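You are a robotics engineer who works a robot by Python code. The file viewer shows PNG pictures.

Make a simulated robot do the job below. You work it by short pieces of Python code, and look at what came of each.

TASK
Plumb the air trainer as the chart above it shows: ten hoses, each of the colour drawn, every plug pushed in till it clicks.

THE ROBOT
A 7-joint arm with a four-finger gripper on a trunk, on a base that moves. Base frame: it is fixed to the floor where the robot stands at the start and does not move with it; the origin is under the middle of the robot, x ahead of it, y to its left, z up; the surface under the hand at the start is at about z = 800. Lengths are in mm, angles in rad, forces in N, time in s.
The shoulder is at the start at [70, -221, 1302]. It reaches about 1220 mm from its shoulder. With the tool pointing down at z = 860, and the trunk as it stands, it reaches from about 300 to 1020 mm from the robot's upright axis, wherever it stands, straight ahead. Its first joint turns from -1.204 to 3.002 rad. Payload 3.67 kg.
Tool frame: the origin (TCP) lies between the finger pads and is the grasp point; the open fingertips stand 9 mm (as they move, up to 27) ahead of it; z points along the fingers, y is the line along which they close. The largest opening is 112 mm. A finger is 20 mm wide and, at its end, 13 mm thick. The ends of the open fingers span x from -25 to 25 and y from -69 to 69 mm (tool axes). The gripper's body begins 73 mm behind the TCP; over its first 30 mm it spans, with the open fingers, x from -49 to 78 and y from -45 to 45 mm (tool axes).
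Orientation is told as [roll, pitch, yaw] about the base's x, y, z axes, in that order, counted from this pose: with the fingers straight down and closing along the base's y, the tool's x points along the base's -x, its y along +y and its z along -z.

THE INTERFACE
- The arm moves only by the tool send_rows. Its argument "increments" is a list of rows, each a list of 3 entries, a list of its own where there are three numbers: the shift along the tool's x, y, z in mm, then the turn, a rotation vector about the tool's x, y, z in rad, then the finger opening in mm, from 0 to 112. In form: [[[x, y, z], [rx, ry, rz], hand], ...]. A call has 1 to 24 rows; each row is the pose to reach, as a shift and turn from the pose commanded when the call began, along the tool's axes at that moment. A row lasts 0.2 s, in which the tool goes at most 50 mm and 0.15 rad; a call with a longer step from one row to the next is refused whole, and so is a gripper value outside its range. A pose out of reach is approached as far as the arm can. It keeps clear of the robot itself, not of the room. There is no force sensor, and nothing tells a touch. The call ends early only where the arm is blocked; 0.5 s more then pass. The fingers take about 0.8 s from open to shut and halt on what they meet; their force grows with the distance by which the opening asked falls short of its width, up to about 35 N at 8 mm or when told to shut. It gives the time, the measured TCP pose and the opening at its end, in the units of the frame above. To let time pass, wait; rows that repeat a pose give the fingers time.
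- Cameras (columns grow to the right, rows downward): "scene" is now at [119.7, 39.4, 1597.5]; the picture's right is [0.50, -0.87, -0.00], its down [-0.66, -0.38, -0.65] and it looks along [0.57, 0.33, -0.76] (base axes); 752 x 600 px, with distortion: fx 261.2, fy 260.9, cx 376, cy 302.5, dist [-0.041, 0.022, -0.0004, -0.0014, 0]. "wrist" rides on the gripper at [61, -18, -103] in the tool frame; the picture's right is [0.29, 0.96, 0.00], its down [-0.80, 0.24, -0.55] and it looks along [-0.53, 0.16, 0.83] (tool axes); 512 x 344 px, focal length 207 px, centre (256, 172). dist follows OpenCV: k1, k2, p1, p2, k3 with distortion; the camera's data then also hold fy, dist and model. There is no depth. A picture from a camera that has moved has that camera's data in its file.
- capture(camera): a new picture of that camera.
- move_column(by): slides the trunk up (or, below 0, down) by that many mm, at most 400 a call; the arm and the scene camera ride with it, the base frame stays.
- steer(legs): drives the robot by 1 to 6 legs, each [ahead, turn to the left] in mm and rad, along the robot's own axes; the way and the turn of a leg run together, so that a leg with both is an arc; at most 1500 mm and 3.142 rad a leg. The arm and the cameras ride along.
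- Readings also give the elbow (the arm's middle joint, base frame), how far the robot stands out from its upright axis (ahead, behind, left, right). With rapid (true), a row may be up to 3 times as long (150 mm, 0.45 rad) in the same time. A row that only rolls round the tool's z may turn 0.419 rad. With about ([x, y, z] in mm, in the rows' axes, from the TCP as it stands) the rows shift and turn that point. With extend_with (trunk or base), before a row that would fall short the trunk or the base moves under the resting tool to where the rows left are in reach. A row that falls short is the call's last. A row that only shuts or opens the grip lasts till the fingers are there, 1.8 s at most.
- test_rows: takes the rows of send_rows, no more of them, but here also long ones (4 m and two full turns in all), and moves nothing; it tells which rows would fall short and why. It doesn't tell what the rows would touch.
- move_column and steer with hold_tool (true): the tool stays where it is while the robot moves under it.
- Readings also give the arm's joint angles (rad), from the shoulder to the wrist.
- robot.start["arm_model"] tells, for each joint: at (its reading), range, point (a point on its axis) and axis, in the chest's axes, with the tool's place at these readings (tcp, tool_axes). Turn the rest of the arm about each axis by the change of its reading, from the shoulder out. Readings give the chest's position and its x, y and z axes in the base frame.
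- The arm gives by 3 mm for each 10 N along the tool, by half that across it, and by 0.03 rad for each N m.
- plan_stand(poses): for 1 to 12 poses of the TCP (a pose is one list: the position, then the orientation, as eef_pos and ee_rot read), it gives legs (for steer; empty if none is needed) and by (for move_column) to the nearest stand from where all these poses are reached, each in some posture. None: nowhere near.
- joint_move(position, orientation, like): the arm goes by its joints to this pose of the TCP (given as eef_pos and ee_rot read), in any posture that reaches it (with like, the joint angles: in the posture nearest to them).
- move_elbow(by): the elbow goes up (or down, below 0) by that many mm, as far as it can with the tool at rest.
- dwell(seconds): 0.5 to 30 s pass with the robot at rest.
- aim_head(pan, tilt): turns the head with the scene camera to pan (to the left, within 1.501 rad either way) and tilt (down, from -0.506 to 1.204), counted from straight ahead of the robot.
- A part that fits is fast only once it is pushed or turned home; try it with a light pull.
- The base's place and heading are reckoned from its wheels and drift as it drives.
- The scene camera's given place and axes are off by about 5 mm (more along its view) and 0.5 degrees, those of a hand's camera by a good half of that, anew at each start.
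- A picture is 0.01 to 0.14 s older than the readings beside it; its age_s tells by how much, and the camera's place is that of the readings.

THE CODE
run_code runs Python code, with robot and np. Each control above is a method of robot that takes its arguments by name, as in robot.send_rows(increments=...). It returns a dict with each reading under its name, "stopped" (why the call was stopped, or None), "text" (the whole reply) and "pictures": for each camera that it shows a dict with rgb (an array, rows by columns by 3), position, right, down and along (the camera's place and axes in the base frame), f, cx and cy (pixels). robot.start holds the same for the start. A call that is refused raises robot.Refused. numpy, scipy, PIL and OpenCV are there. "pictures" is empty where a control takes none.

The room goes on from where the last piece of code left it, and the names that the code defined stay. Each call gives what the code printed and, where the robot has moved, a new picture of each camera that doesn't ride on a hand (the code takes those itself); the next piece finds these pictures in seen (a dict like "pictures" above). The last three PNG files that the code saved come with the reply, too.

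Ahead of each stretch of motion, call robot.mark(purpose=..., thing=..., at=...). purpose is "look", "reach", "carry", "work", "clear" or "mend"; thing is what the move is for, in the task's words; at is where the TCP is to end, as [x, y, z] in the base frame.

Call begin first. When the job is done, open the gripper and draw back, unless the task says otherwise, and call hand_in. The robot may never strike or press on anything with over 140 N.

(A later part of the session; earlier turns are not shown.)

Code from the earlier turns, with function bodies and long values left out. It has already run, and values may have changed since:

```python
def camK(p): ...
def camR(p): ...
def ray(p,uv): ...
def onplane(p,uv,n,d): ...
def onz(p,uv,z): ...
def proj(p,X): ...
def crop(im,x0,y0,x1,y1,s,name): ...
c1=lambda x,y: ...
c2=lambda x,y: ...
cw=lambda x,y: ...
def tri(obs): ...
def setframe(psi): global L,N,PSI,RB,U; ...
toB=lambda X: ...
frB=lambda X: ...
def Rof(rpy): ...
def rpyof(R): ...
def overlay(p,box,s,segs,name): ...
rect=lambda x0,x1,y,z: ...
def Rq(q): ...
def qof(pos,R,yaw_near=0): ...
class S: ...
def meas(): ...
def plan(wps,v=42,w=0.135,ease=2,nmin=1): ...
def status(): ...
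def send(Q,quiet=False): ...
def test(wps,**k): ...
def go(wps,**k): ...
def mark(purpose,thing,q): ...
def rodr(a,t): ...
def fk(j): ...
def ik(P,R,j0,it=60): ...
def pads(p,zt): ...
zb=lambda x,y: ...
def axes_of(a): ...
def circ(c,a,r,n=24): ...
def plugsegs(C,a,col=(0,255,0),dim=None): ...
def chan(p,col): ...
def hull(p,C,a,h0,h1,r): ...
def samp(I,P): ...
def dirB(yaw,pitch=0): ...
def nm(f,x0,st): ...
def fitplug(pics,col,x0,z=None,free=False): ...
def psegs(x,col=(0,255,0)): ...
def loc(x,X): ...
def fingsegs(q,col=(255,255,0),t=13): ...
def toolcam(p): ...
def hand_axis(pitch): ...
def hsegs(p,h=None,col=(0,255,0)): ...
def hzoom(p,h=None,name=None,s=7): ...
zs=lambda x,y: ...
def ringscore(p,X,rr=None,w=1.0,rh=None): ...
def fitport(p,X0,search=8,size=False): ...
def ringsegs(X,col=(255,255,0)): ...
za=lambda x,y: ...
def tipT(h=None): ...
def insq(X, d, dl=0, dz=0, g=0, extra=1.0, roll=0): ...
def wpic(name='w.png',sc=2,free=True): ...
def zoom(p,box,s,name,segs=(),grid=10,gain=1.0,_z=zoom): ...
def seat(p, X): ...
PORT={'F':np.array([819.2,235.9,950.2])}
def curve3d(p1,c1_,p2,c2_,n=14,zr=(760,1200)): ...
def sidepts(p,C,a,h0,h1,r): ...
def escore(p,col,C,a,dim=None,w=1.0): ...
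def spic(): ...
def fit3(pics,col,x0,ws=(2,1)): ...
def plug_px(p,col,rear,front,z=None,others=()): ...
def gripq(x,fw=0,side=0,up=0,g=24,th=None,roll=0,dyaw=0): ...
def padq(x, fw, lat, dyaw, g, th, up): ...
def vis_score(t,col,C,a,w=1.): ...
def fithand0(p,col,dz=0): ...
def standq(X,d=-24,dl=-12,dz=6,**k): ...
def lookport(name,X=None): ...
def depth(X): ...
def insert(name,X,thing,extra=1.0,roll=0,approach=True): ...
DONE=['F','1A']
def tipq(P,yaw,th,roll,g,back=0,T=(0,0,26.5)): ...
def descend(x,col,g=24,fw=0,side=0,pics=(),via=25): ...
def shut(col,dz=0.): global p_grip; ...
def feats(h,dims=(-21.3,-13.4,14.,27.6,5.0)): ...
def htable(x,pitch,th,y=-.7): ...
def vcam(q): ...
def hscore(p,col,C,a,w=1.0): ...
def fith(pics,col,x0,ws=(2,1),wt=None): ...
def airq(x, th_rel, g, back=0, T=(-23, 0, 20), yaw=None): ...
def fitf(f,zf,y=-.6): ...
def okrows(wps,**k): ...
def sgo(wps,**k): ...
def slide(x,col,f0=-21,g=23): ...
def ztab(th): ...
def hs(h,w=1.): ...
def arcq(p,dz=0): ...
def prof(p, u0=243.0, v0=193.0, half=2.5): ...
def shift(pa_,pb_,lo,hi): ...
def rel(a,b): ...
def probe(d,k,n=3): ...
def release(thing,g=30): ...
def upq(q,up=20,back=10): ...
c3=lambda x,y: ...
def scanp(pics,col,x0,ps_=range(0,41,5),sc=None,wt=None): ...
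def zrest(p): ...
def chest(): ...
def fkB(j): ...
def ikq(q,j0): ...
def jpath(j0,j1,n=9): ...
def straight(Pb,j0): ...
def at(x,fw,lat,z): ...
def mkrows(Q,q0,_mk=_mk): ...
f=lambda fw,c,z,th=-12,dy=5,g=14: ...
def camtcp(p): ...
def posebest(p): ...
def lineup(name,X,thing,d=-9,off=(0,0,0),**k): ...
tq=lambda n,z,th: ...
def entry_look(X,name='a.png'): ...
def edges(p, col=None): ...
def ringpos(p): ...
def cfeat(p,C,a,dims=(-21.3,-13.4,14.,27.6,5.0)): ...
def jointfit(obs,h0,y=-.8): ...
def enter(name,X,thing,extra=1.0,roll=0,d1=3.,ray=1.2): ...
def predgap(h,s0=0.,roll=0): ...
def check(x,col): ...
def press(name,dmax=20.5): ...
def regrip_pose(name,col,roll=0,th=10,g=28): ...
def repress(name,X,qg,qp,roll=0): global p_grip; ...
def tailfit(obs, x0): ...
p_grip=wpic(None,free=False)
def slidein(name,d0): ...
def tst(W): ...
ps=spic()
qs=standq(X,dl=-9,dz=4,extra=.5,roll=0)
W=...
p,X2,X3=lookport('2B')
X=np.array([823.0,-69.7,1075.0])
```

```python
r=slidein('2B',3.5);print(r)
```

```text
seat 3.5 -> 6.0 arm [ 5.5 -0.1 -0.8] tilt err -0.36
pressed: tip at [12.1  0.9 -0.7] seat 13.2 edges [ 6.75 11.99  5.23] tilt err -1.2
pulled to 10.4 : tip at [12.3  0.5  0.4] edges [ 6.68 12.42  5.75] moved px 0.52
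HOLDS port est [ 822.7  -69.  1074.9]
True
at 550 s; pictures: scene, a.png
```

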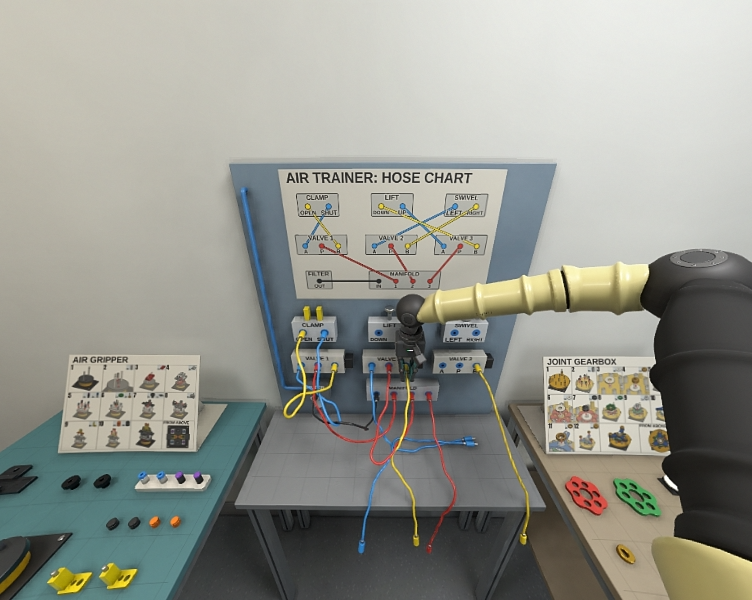

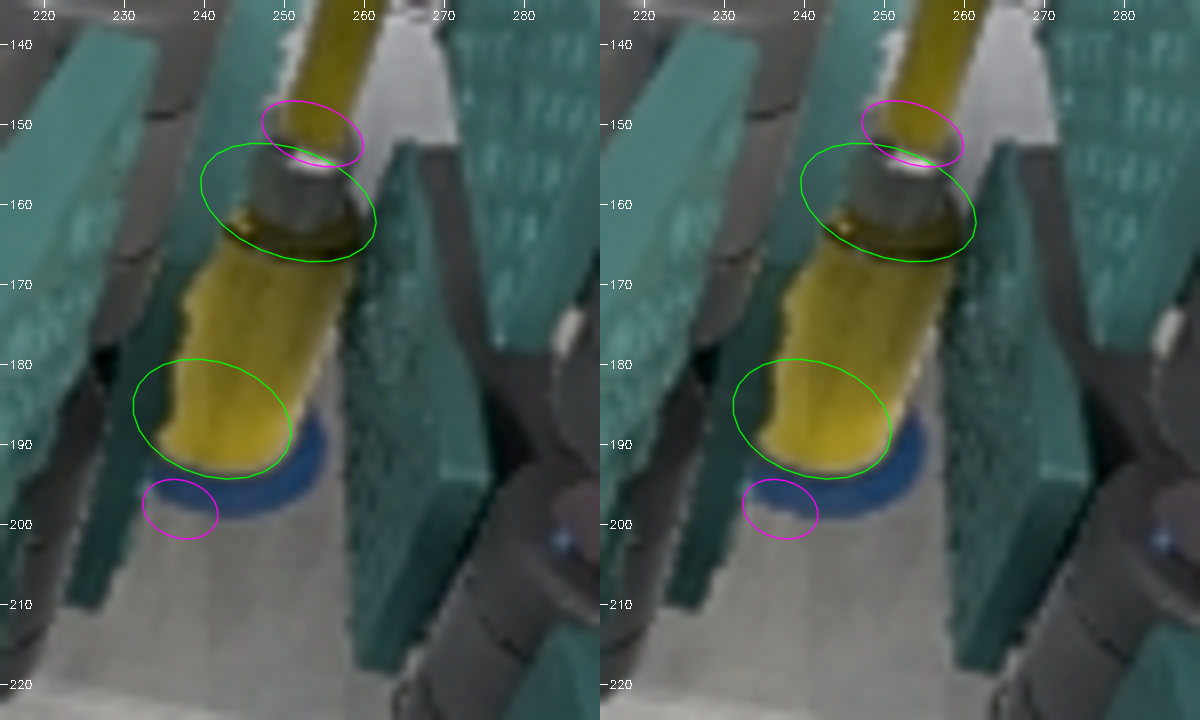

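```python
DONE.append('2B')
ps=spic();pst=p
xa=plug_px(pst,'b',cw(262,8),cw(228,2));xb=plug_px(pst,'b',cw(266,33),cw(228,27))
xa_=plug_px(ps,'b',(465,442.8),(473.5,443.3));xb_=plug_px(ps,'b',(464,438.3),(472,437.5))
zoom(pst,(90,0,310,80),6,'a.png',psegs(xa)+psegs(xb),gain=1.2);
zoom(ps,(430,420,520,460),12,'s.png',psegs(xa_)+psegs(xb_),gain=1.2);
for uv in[(485,378),(492,395),(498,415),(504,440),(511,460),(519,478),(526,492)]:
    print(uv,[toB(onplane(ps,uv,frB([0,1,0]),l)).round(0) for l in(-315,-340,-365,-390)],toB(onz(ps,uv,803)).round(0))
```

```text
plug [ 734.  -294.   808.   -88.3    0. ] score 32.5
plug [ 753.4 -293.3  808.   -81.4    0. ] score 50.1
plug [ 738.4 -301.2  808.   -94.9    0. ] score 47.9
plug [ 738.5 -301.2  808.   -95.3    0. ] score 47.9
(485, 378) [array([ 767., -315., 1075.]), array([ 814., -340., 1033.]), array([ 861., -365.,  991.]), array([ 907., -390.,  949.])] [1069. -477.  803.]
(492, 395) [array([ 707., -315., 1066.]), array([ 749., -340., 1023.]), array([ 791., -365.,  981.]), array([ 833., -390.,  938.])] [ 965. -469.  803.]
(498, 415) [array([ 653., -315., 1046.]), array([ 691., -340., 1002.]), array([ 729., -365.,  957.]), array([ 767., -390.,  913.])] [ 861. -452.  803.]
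(504, 440) [array([ 599., -315., 1016.]), array([ 633., -340.,  969.]), array([ 666., -365.,  923.]), array([ 700., -390.,  876.])] [ 754. -429.  803.]
(511, 460) [array([ 552., -315., 1004.]), array([ 583., -340.,  957.]), array([ 613., -365.,  910.]), array([ 643., -390.,  862.])] [ 681. -421.  803.]
(519, 478) [array([ 510., -315., 1003.]), array([ 537., -340.,  955.]), array([ 565., -365.,  908.]), array([ 592., -390.,  860.])] [ 625. -420.  803.]
(526, 492) [array([ 479., -315., 1005.]), array([ 504., -340.,  957.]), array([ 529., -365.,  910.]), array([ 554., -390.,  863.])] [ 585. -421.  803.]
at 550 s; pictures: a.png, s.png
```

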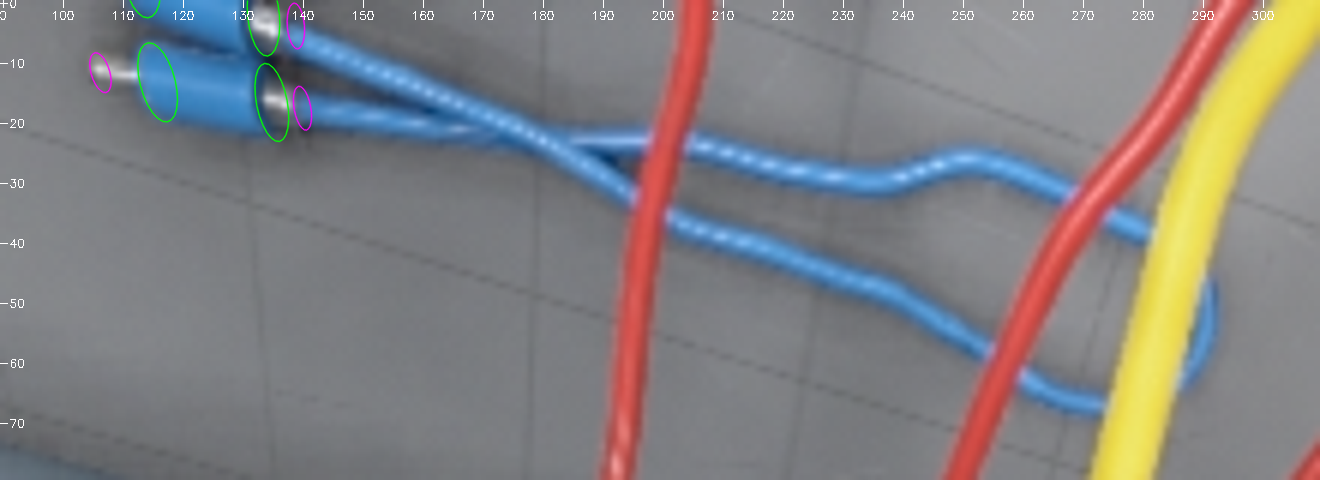

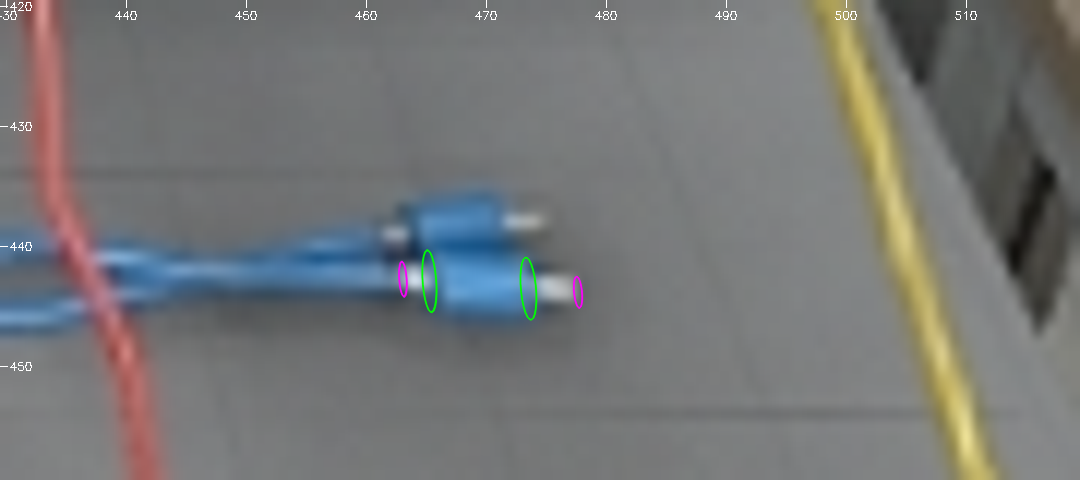

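```python
x=np.array([734,-294,808,-94,0.])
ql=gripq(x,fw=48,up=36,g=16,th=27)
q=release('yellow hose plug in valve 2 B',g=28)
W=[upq(q,up=32),(730,-120,1135,-18,9,0,22),(710,-205,1095,-58,16,0,18),(715,-246,990,-86,24,0,16),ql]
print(ql.round(1));tst(W)
mark('reach','blue hose plug',gripq(x))
sgo(W)
p1=wpic('w.png')
```

```text
[ 733.  -308.7  871.   -94.    27.     0.    16. ]
every row is in reach
t 555.5 meas [ 732.6 -308.7  869.8  -94.1   27.3   -0.1] err [-0.3 -0.  -1.2 -0.1  0.3 -0.1] gap 15.7 J [ 1.94  0.91  0.56  1.86  1.41  1.27 -0.33] elb [ 542. -502. 1395.]
at 556 s; pictures: scene, w.png
```

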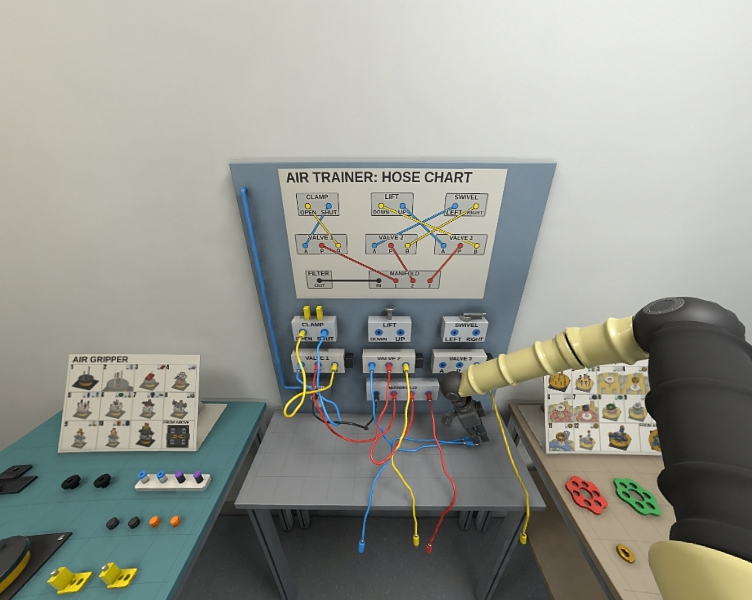

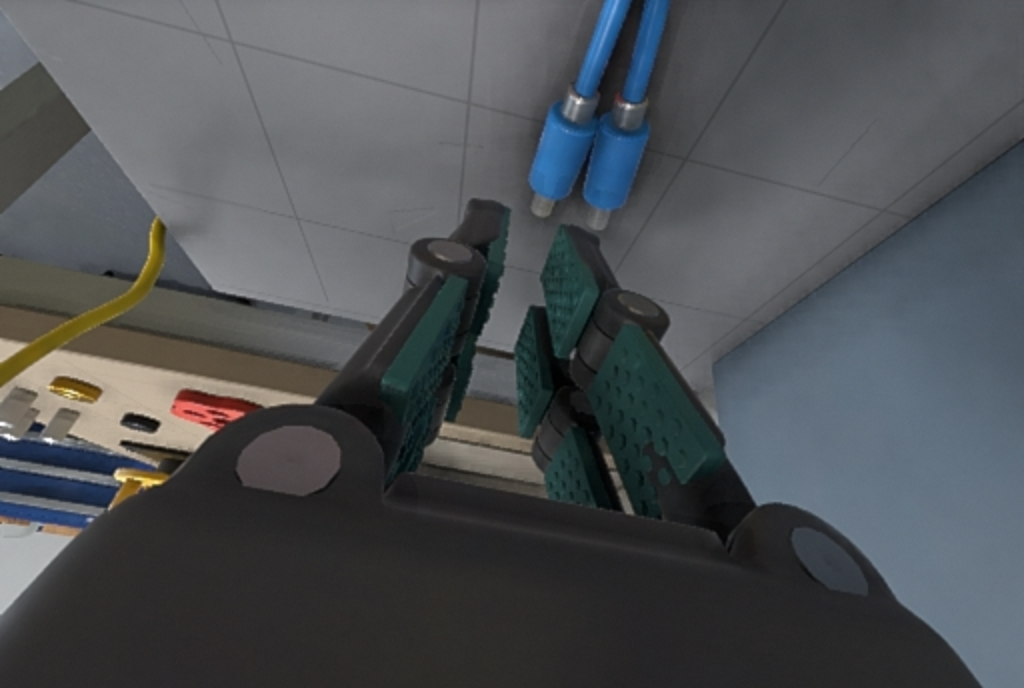

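```python
xa=plug_px(p1,'b',cw(575,122),cw(550,185));xb=plug_px(p1,'b',cw(625,130),cw(604,195))
print('other',loc(xa,frB(xb[:3])).round(1),'its tip',loc(xa,frB(xb[:3])+29*dirB(xb[3])).round(1))
qa=gripq(xa,fw=62,side=0,up=1,g=11,th=27)
zoom(p1,(235,20,345,150),8,'a.png',psegs(xa)+psegs(xb)+fingsegs(qa),gain=1.2);
```

```text
plug [ 737.8 -291.3  808.   -91.5    0. ] score 38.8
plug [ 755.7 -290.   808.   -82.1    0. ] score 32.3
other [-1.7 17.9  0. ] its tip [26.9 22.6  0. ]
at 556 s; pictures: a.png
```

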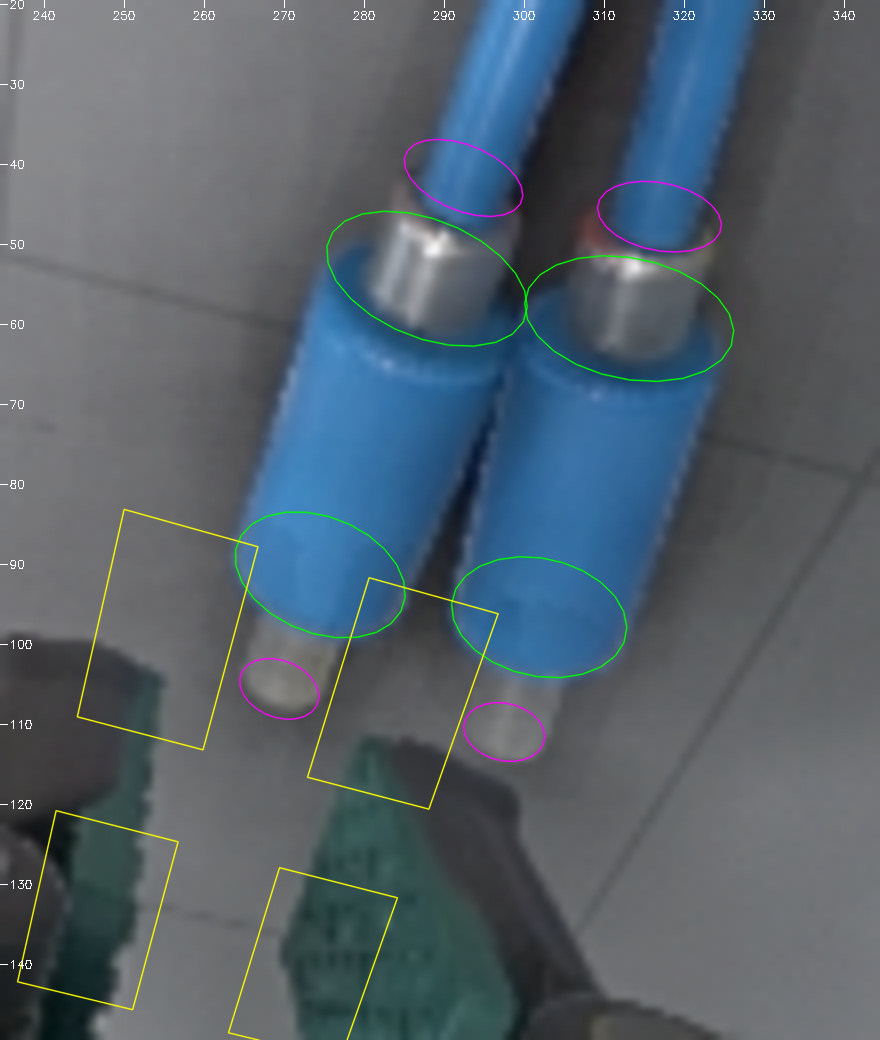

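```python
qa=gripq(xa,fw=67.5,side=-3.6,up=1.5,g=16,th=27,dyaw=0)
sgo([gripq(xa,fw=66,side=-3.6,up=16,g=16,th=27),gripq(xa,fw=67.5,side=-3.6,up=8,g=16,th=27),qa],v=14)
e=meas()-S.q
if e[2]<2.5: send([gripq(xa,fw=67.5,side=0,up=1.5,g=42,th=27)])
p2=wpic('w.png',free=False)
```

```text
t 557.0 meas [ 733.  -325.1  836.9  -91.3   27.2   -0.2] err [-0.3  0.2  0.4  0.2  0.2 -0.2] gap 15.7 J [ 1.9   0.91  0.53  1.83  1.36  1.21 -0.36] elb [ 540. -499. 1378.] 
t 557.9 meas [ 736.8 -325.   835.3  -91.4   27.1   -0.3] err [-0.1  0.5 -1.2  0.1  0.1 -0.3] gap 41.5 J [ 1.89  0.91  0.54  1.82  1.36  1.21 -0.36] elb [ 541. -497. 1376.]
at 558 s; pictures: scene, w.png
```

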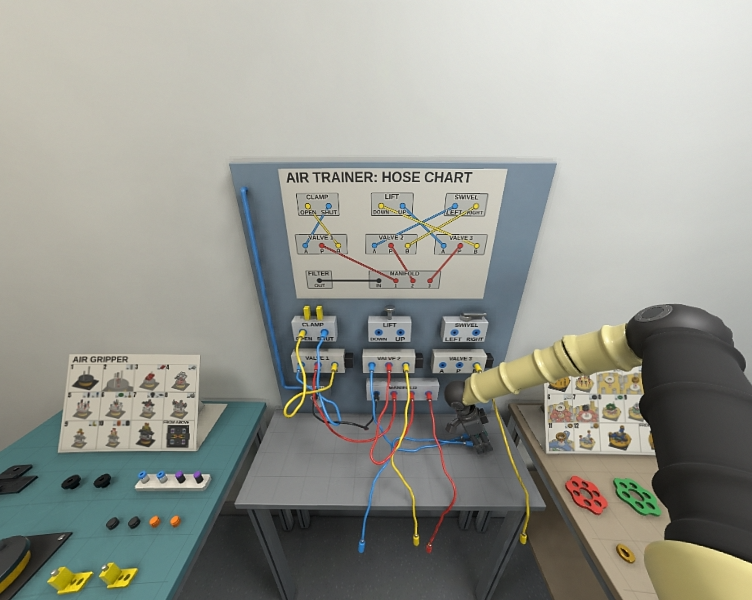

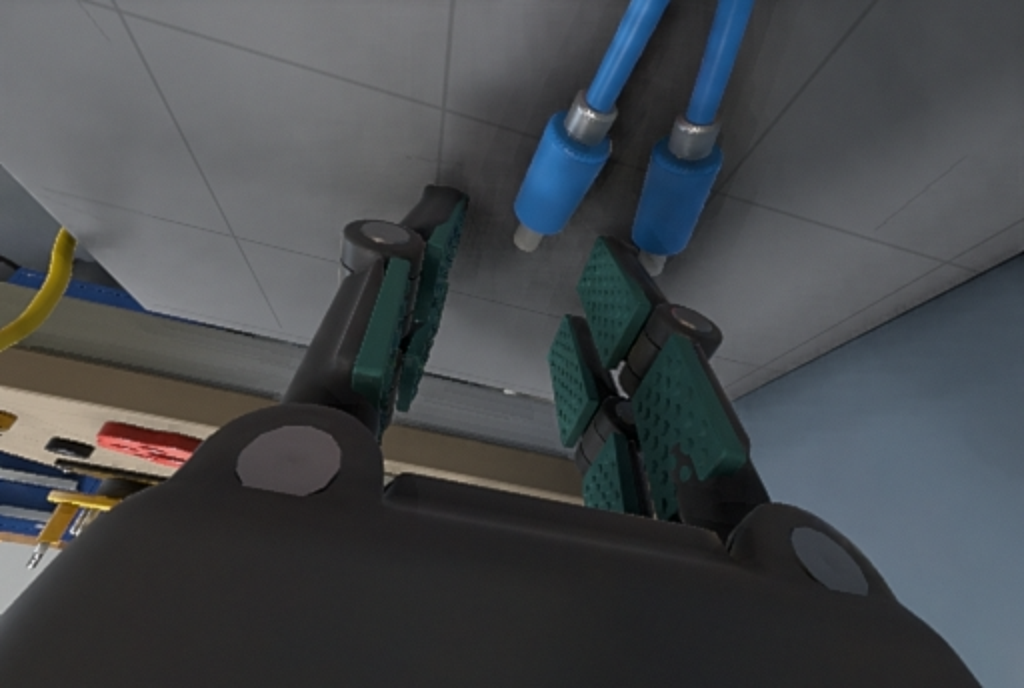

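```python
xa=fitplug([p2],'b',xa[[0,1,3]]);xb=plug_px(p2,'b',cw(688,160),cw(662,235))
print('other',loc(xa,frB(xb[:3])).round(1))
send([gripq(xa,fw=66,up=2,g=22,th=26)],quiet=True)
go([gripq(xa,fw=45,up=1.5,g=22,th=18),gripq(xa,fw=25,up=1,g=22,th=10),gripq(xa,fw=0,up=0,g=22)],v=18,w=.07)
x2,t=check(xa,'b')
```

```text
plug [ 736.8 -291.   808.   -95.     0. ] score 38.0
plug [ 765.9 -287.3  808.   -73.5    0. ] score 26.3
other [-6.2 28.7  0. ]
t 560.6 meas [ 738.5 -264.1  831.2  -95.2    6.9    0. ] err [-0.7 -0.7  1.9 -0.2 -0.1  0. ] gap 21.3 J [ 1.85  1.    0.66  1.83  1.48  1.   -0.42] elb [ 518. -534. 1356.] 
plug [ 739.4 -278.9  808.   -95.6    0. ] score 30.1
in tool [-11.8   2.1  24.4] dyaw -0.5
at 561 s; pictures: scene, w.png, a.png
```

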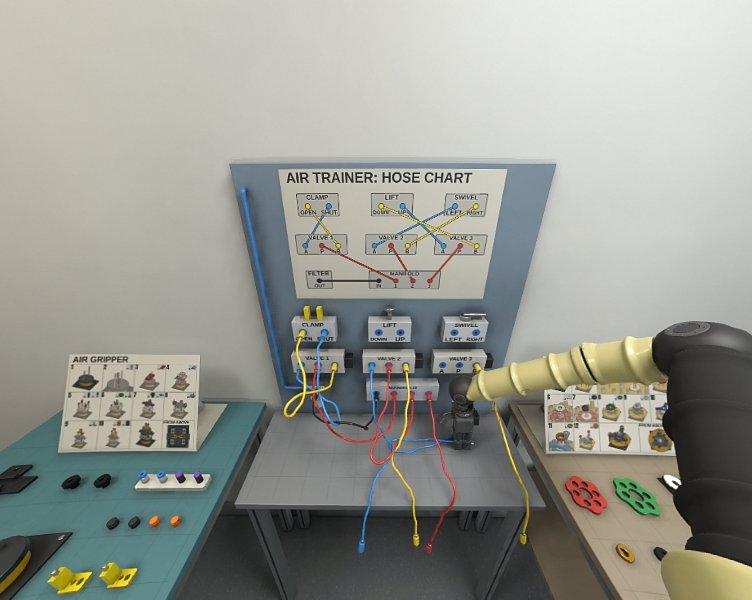

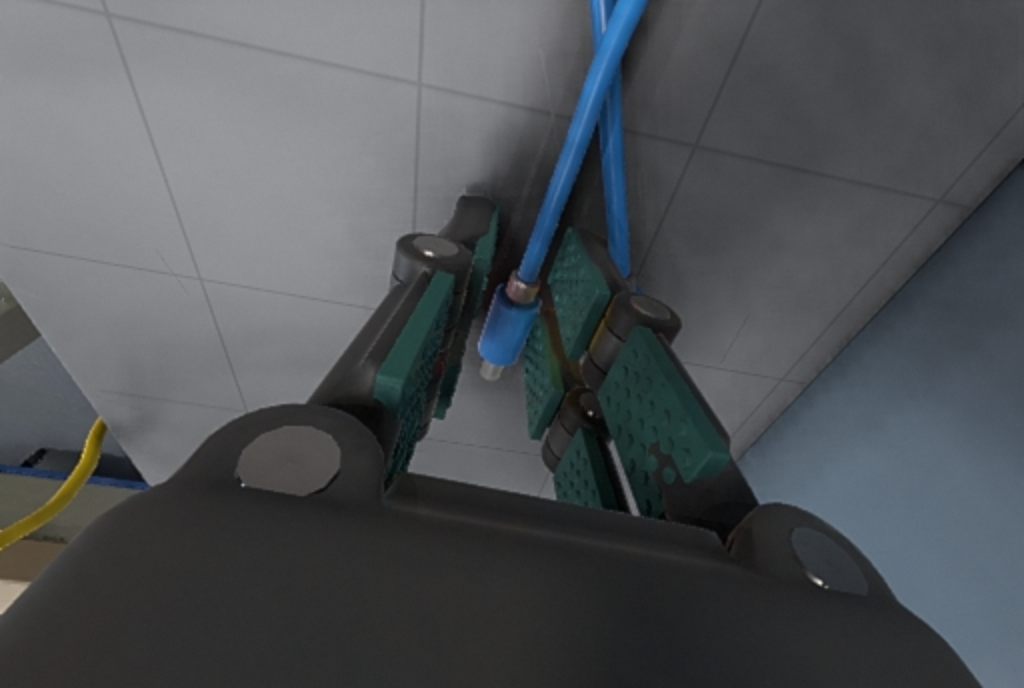

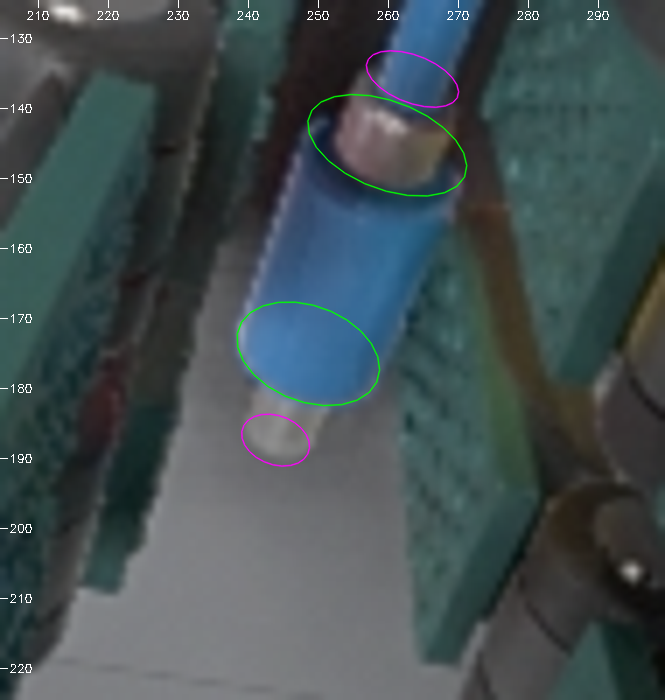

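```python
send([gripq(x2,fw=12.5,side=0.5,up=.8,g=27)],quiet=True)
send([gripq(x2,fw=6,up=.8,g=27),gripq(x2,fw=0,up=-.3,g=27)])
x2,t=check(x2,'b')
```

```text
t 562.6 meas [ 742.4 -253.   829.8  -95.7    6.9   -0.1] err [ 0.3 -1.7  0.8 -0.1 -0.1 -0.1] gap 27.1 J [ 1.84  0.98  0.66  1.83  1.5   0.99 -0.4 ] elb [ 526. -525. 1355.] 
plug [ 745.6 -270.8  808.   -95.7    0. ] score 38.3
in tool [-14.7   4.9  24.1] dyaw -0.1
at 563 s; pictures: scene, w.png, a.png
```

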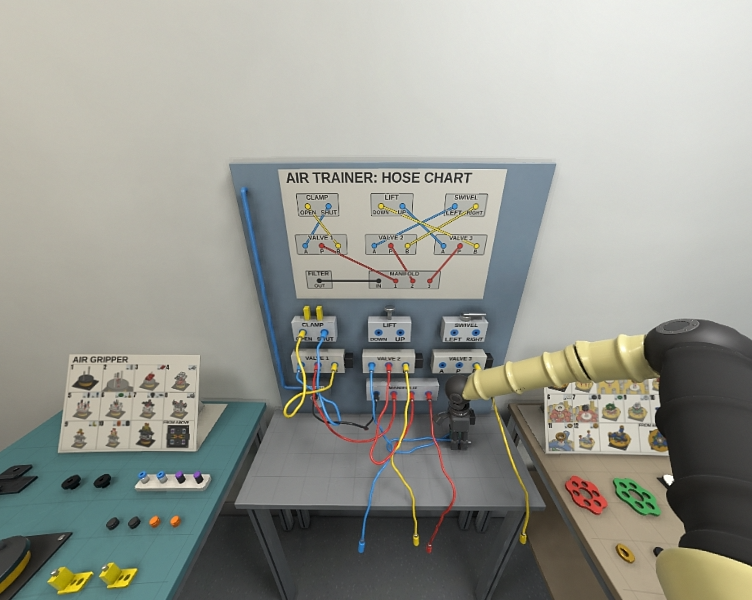

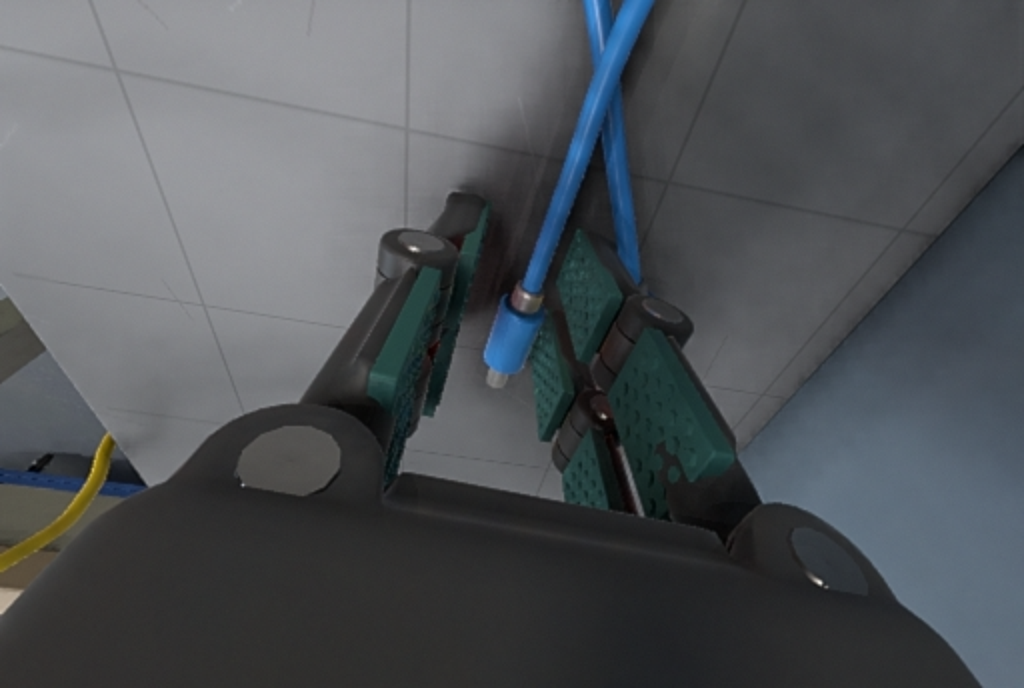

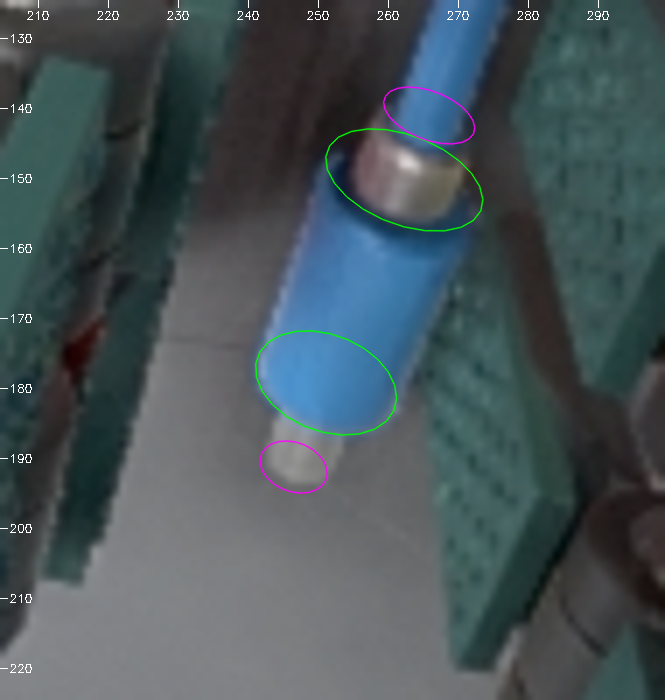

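```python
xt=np.array([728,-284,808,-106,0.])
send([np.r_[S.q[:2],S.q[2]+1.5,S.q[3:],12]],quiet=True)
q1=gripq(xt,fw=10,up=1.5,g=12)
go([q1],v=10,w=.07)
send([np.r_[q1[:6],24]],quiet=True)
send([gripq(xt,fw=5,up=.8,g=24),gripq(xt,fw=0,up=-.3,g=24)])
x2,t=check(xt,'b')
```

```text
t 565.4 meas [ 732.9 -268.4  829.8 -105.8    7.    -0.1] err [ 0.  -1.5 -1.   0.2  0.  -0.1] gap 15.9 J [ 1.86  1.01  0.65  1.84  1.51  1.   -0.25] elb [ 515. -539. 1357.] 
t 566.9 meas [ 735.6 -259.5  830.6 -105.8    7.    -0.1] err [-0.1 -2.2  1.6  0.2  0.  -0.1] gap 24.1 J [ 1.85  1.    0.66  1.83  1.51  1.   -0.24] elb [ 518. -529. 1355.] 
plug [ 730.7 -285.4  808.  -100.6    0. ] score 37.7
in tool [-23.8   3.3  25.8] dyaw 5.2
at 567 s; pictures: scene, w.png, a.png
```

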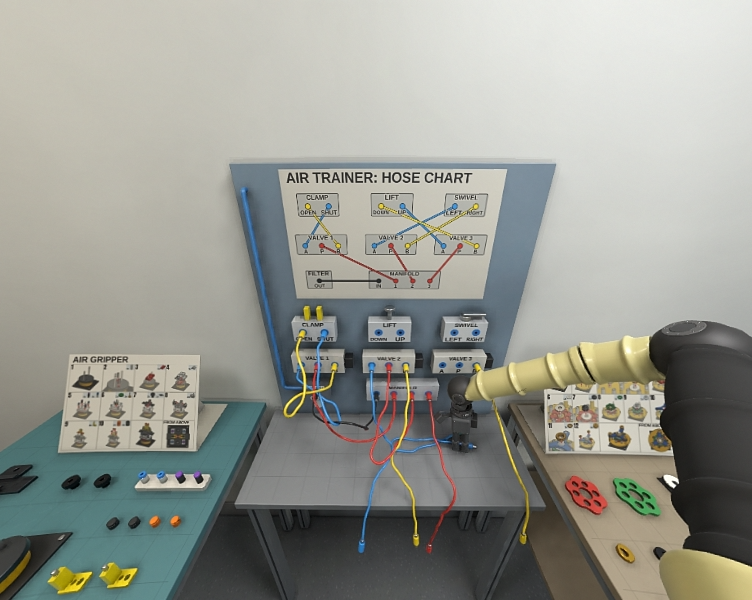

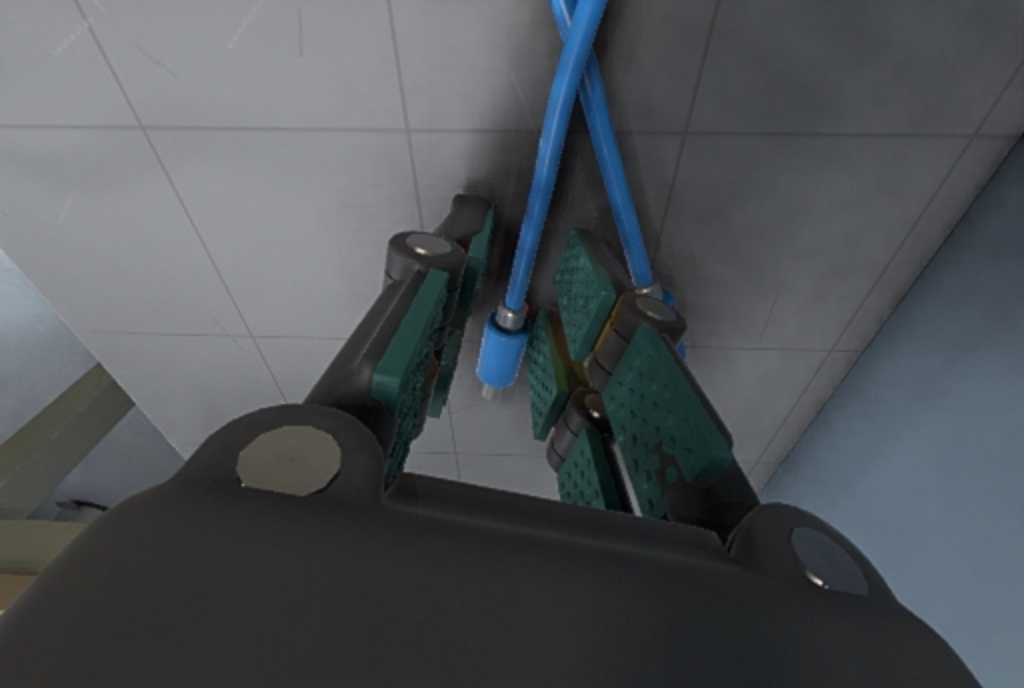

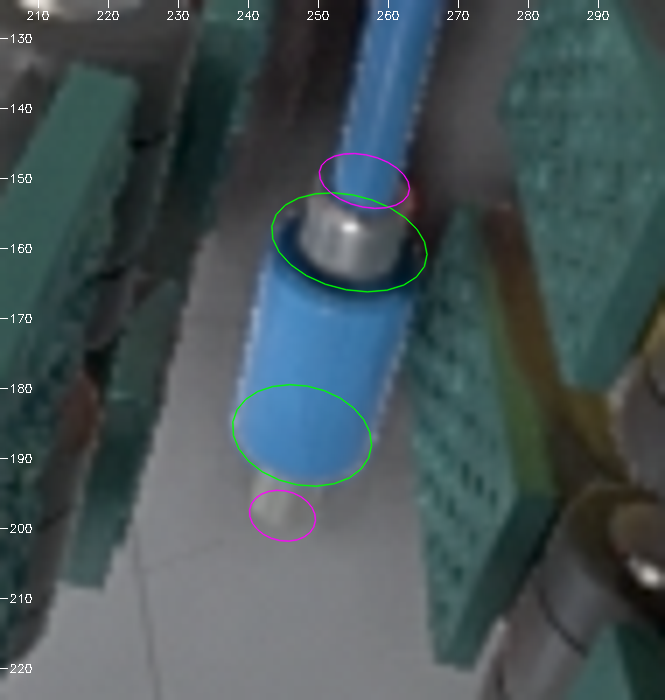

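```python
S.q=S.q+[1.5,-.3,0,2,0,0] if False else S.q
shut('b');print(S.hand.round(1),S.r['finger_gap'])
zoom(p_grip,(220,140,280,215),11,'b.png',gain=1.4);
```

```text
t 567.7 meas [ 734.7 -257.9  829.7 -105.8    7.2    0.1] err [-0.9 -0.6  0.7  0.2  0.2  0.1] gap 16.4 J [ 1.85  0.99  0.66  1.83  1.51  1.   -0.24] elb [ 521. -529. 1353.] 
in hand [-23.8  -0.7  24.6   7.2] 34.6
[-23.8  -0.7  24.6   7.2] 16.4
at 568 s; pictures: scene, a.png, b.png
```

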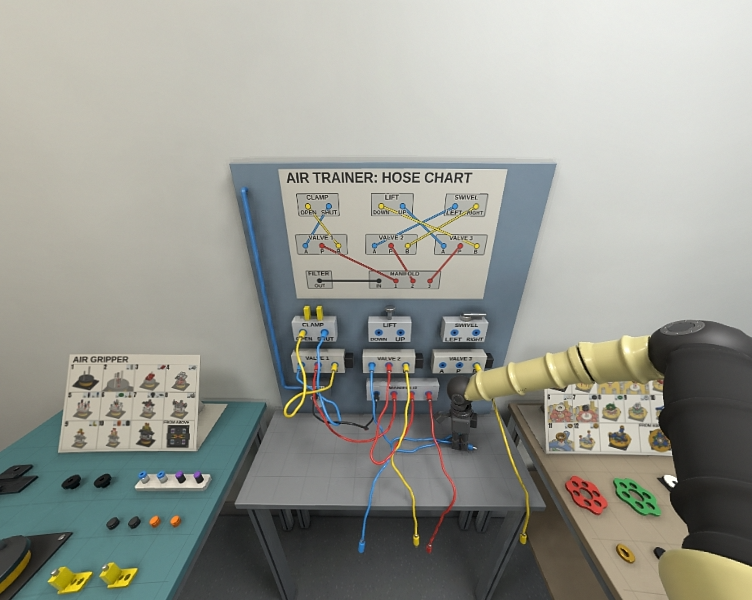

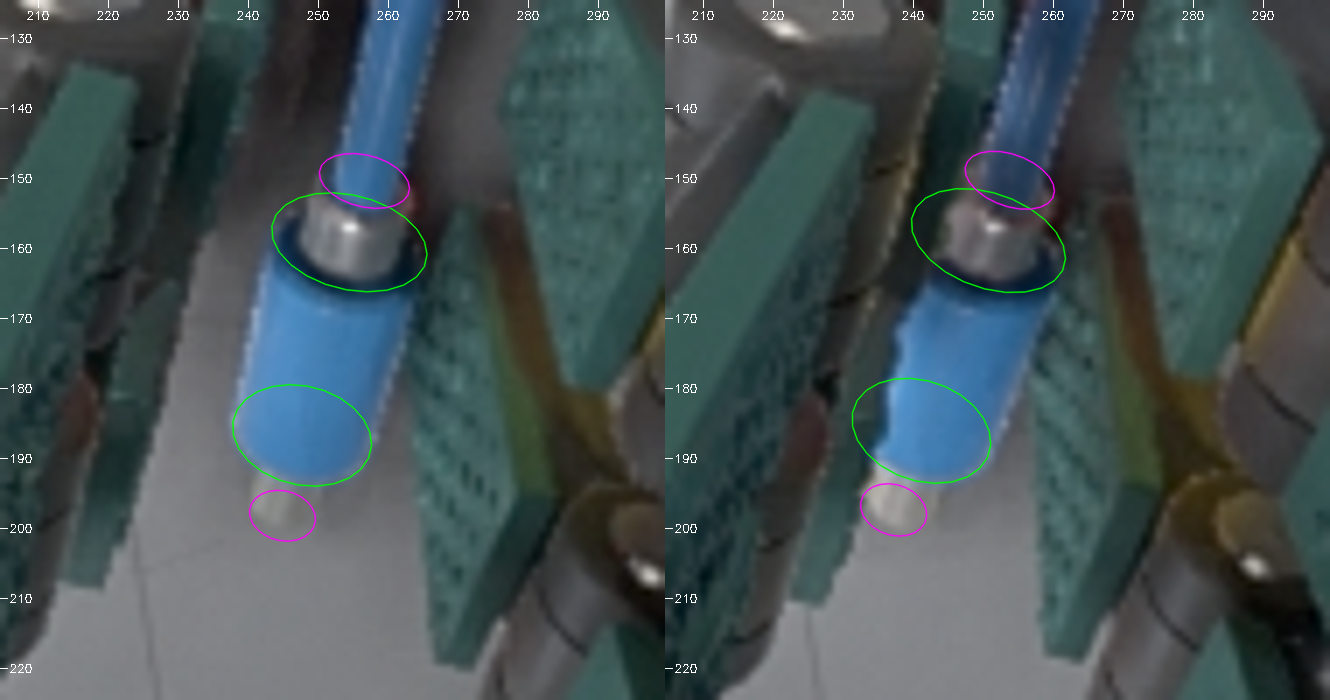

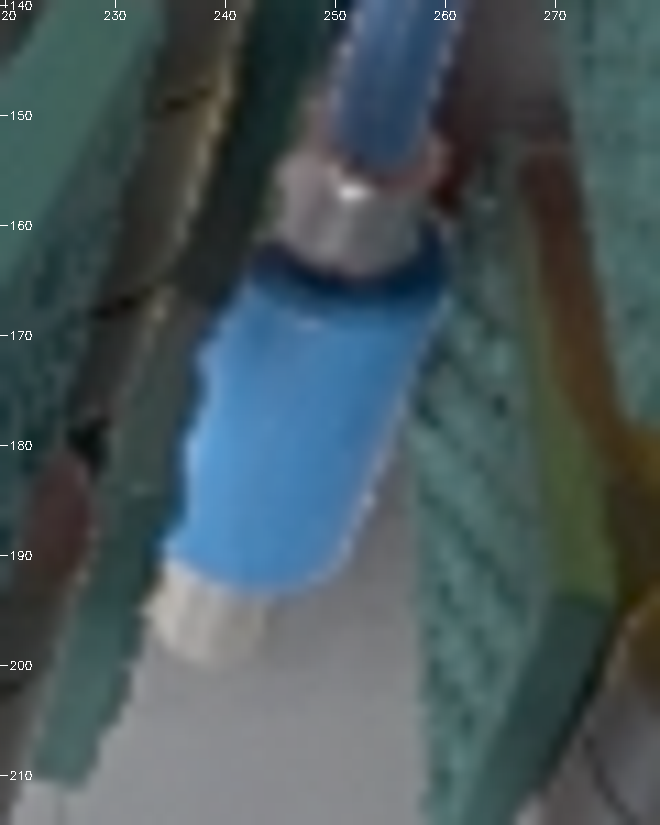

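```python
fitf([155.4,164.5,168.3,193.4,200.2],ztab(p_grip['q'][4]))
W=[(733,-256,870,-105,8,0,0),(722,-247,980,-100,14,0,0),(712,-242,1120,-92,18,0,0),(722,-250,1270,-80,26,0,0),(732,-262,1435,-55,38,0,0)]
mark('carry','blue hose, drawn out from under the others',W[-1])
sgo(W,v=36)
ps=spic();zoom(ps,(340,250,560,560),4,'s.png',gain=1.2);
```

```text
hand [-23.6  -0.6  24.2   8.7] [ 0.2 -0.3  0.  -0.1  0.1] tip [-51.3  -0.6  28.5]
t 572.1 meas [ 732.  -261.5 1434.6  -54.8   38.2   -0.1] err [ 0.   0.5 -0.4  0.2  0.2 -0.1] gap 16.0 J [ 2.69  0.95  0.82  1.98  1.56  1.84 -1.23] elb [ 388. -553. 1584.]
at 573 s; pictures: scene, s.png
```

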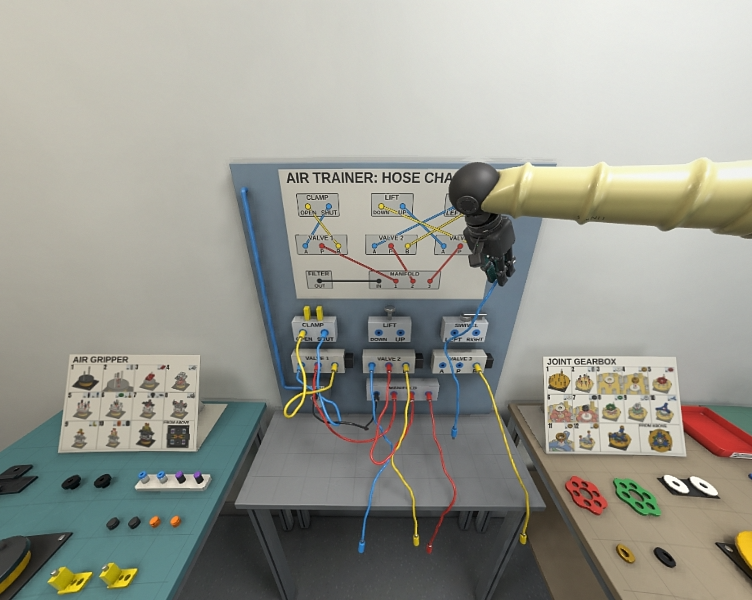

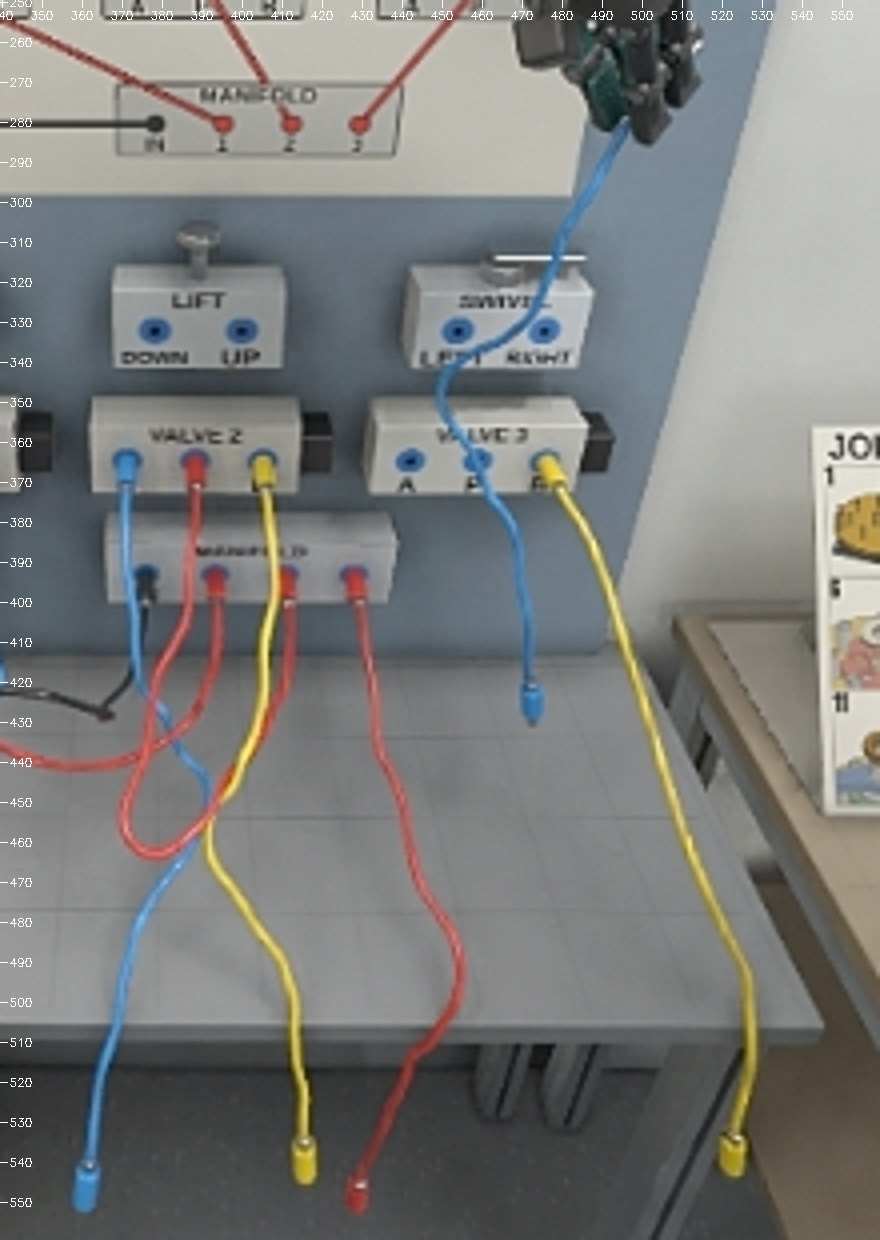

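```python
X=PORT['3A'];qs=standq(X,dl=-9,dz=4,extra=.5,roll=0)
W=[(650,-282,1424,-32,35,0,0),(570,-295,1378,-12,24,0,0),(555,-298,1240,0,13,0,0),(600,-280,1130,0,10,0,0),(695,-222,1104,0,9,0,0),qs]
mark('carry','blue hose plug to valve 3 A',qs)
sgo(W,v=36)
p,X2,X3=lookport('3A')
```

```text
t 578.7 meas [ 743.  -197.6 1097.1    0.2    9.    -0.1] err [ 0.2  0.8 -1.8 -0.1 -0.2 -0.1] gap 16.0 J [ 2.24  1.12  0.79  2.05  1.6   1.23 -2.05] elb [ 446. -581. 1434.] 
3A prior [ 822.  -189.7 1075. ] on face [ 822.  -189.9 1077. ] on row [ 824.7 -189.5 1075. ] score 102
hand shift [0.3 0.  0.1] 27
at 580 s; pictures: scene, w.png, a.png
```

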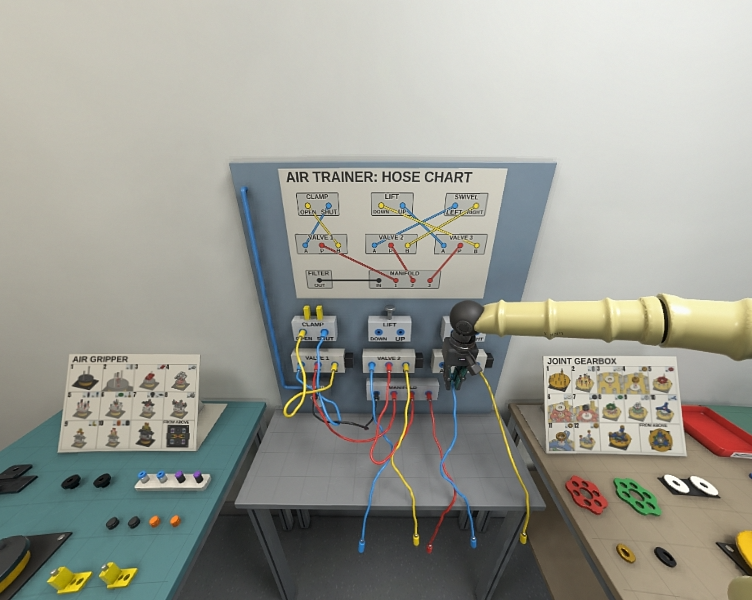

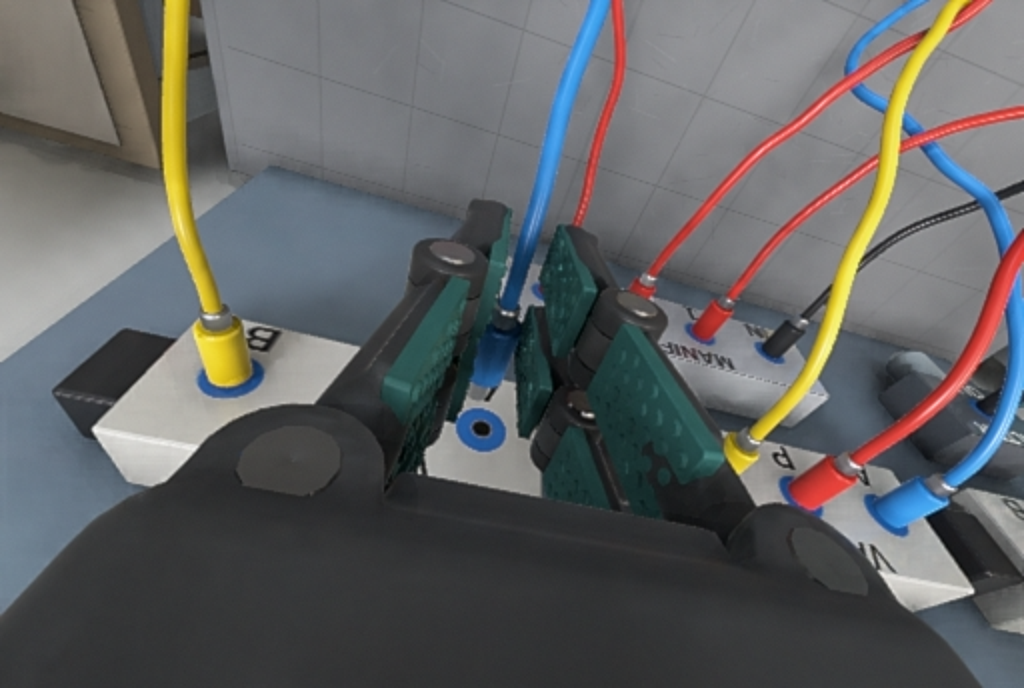

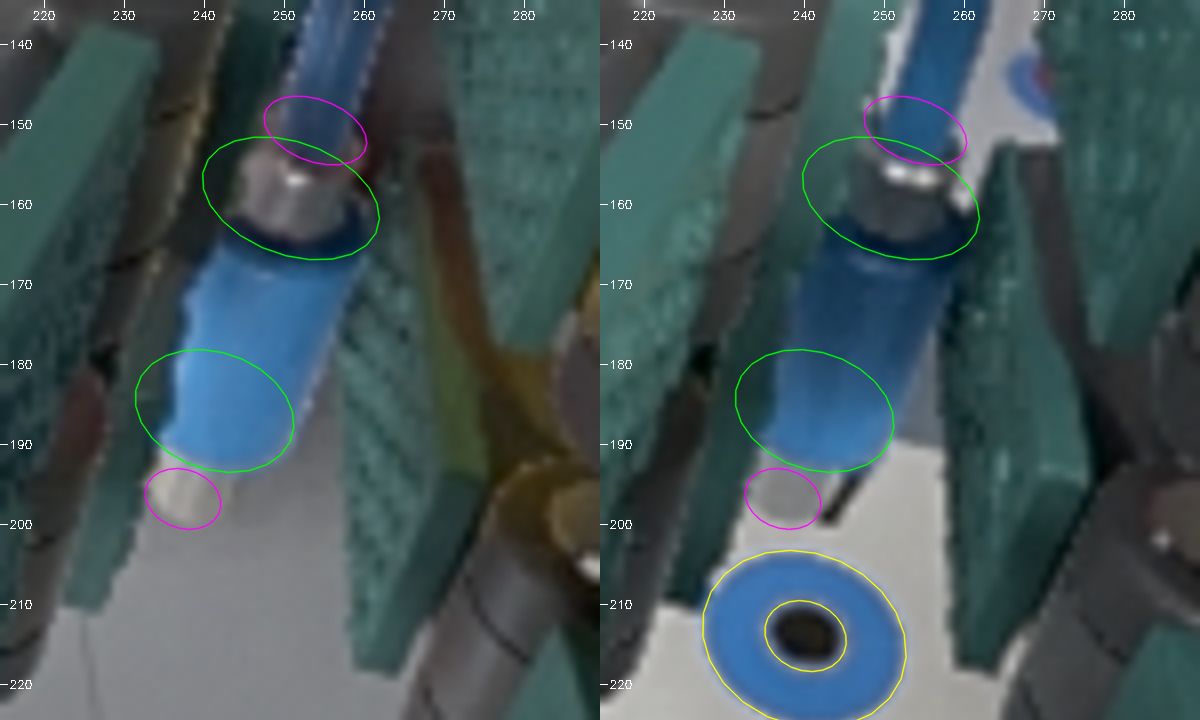

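```python
p3A=p
X=np.array([824.1,-189.6,1075.1])
enter('3A',X,'blue hose plug into valve 3 A',extra=.5,roll=0,d1=3.5,ray=.6);
```

```text
ring on axis at depth 2.2 miss px [0.4 0.2] score 27 seat (np.float64(3.2), np.float64(38.2)) arm depth [ 3.  -0.1  0.4] cam [3.3 0.5 1.3] tilt err -0.34
at 582 s; pictures: scene, a.png
```

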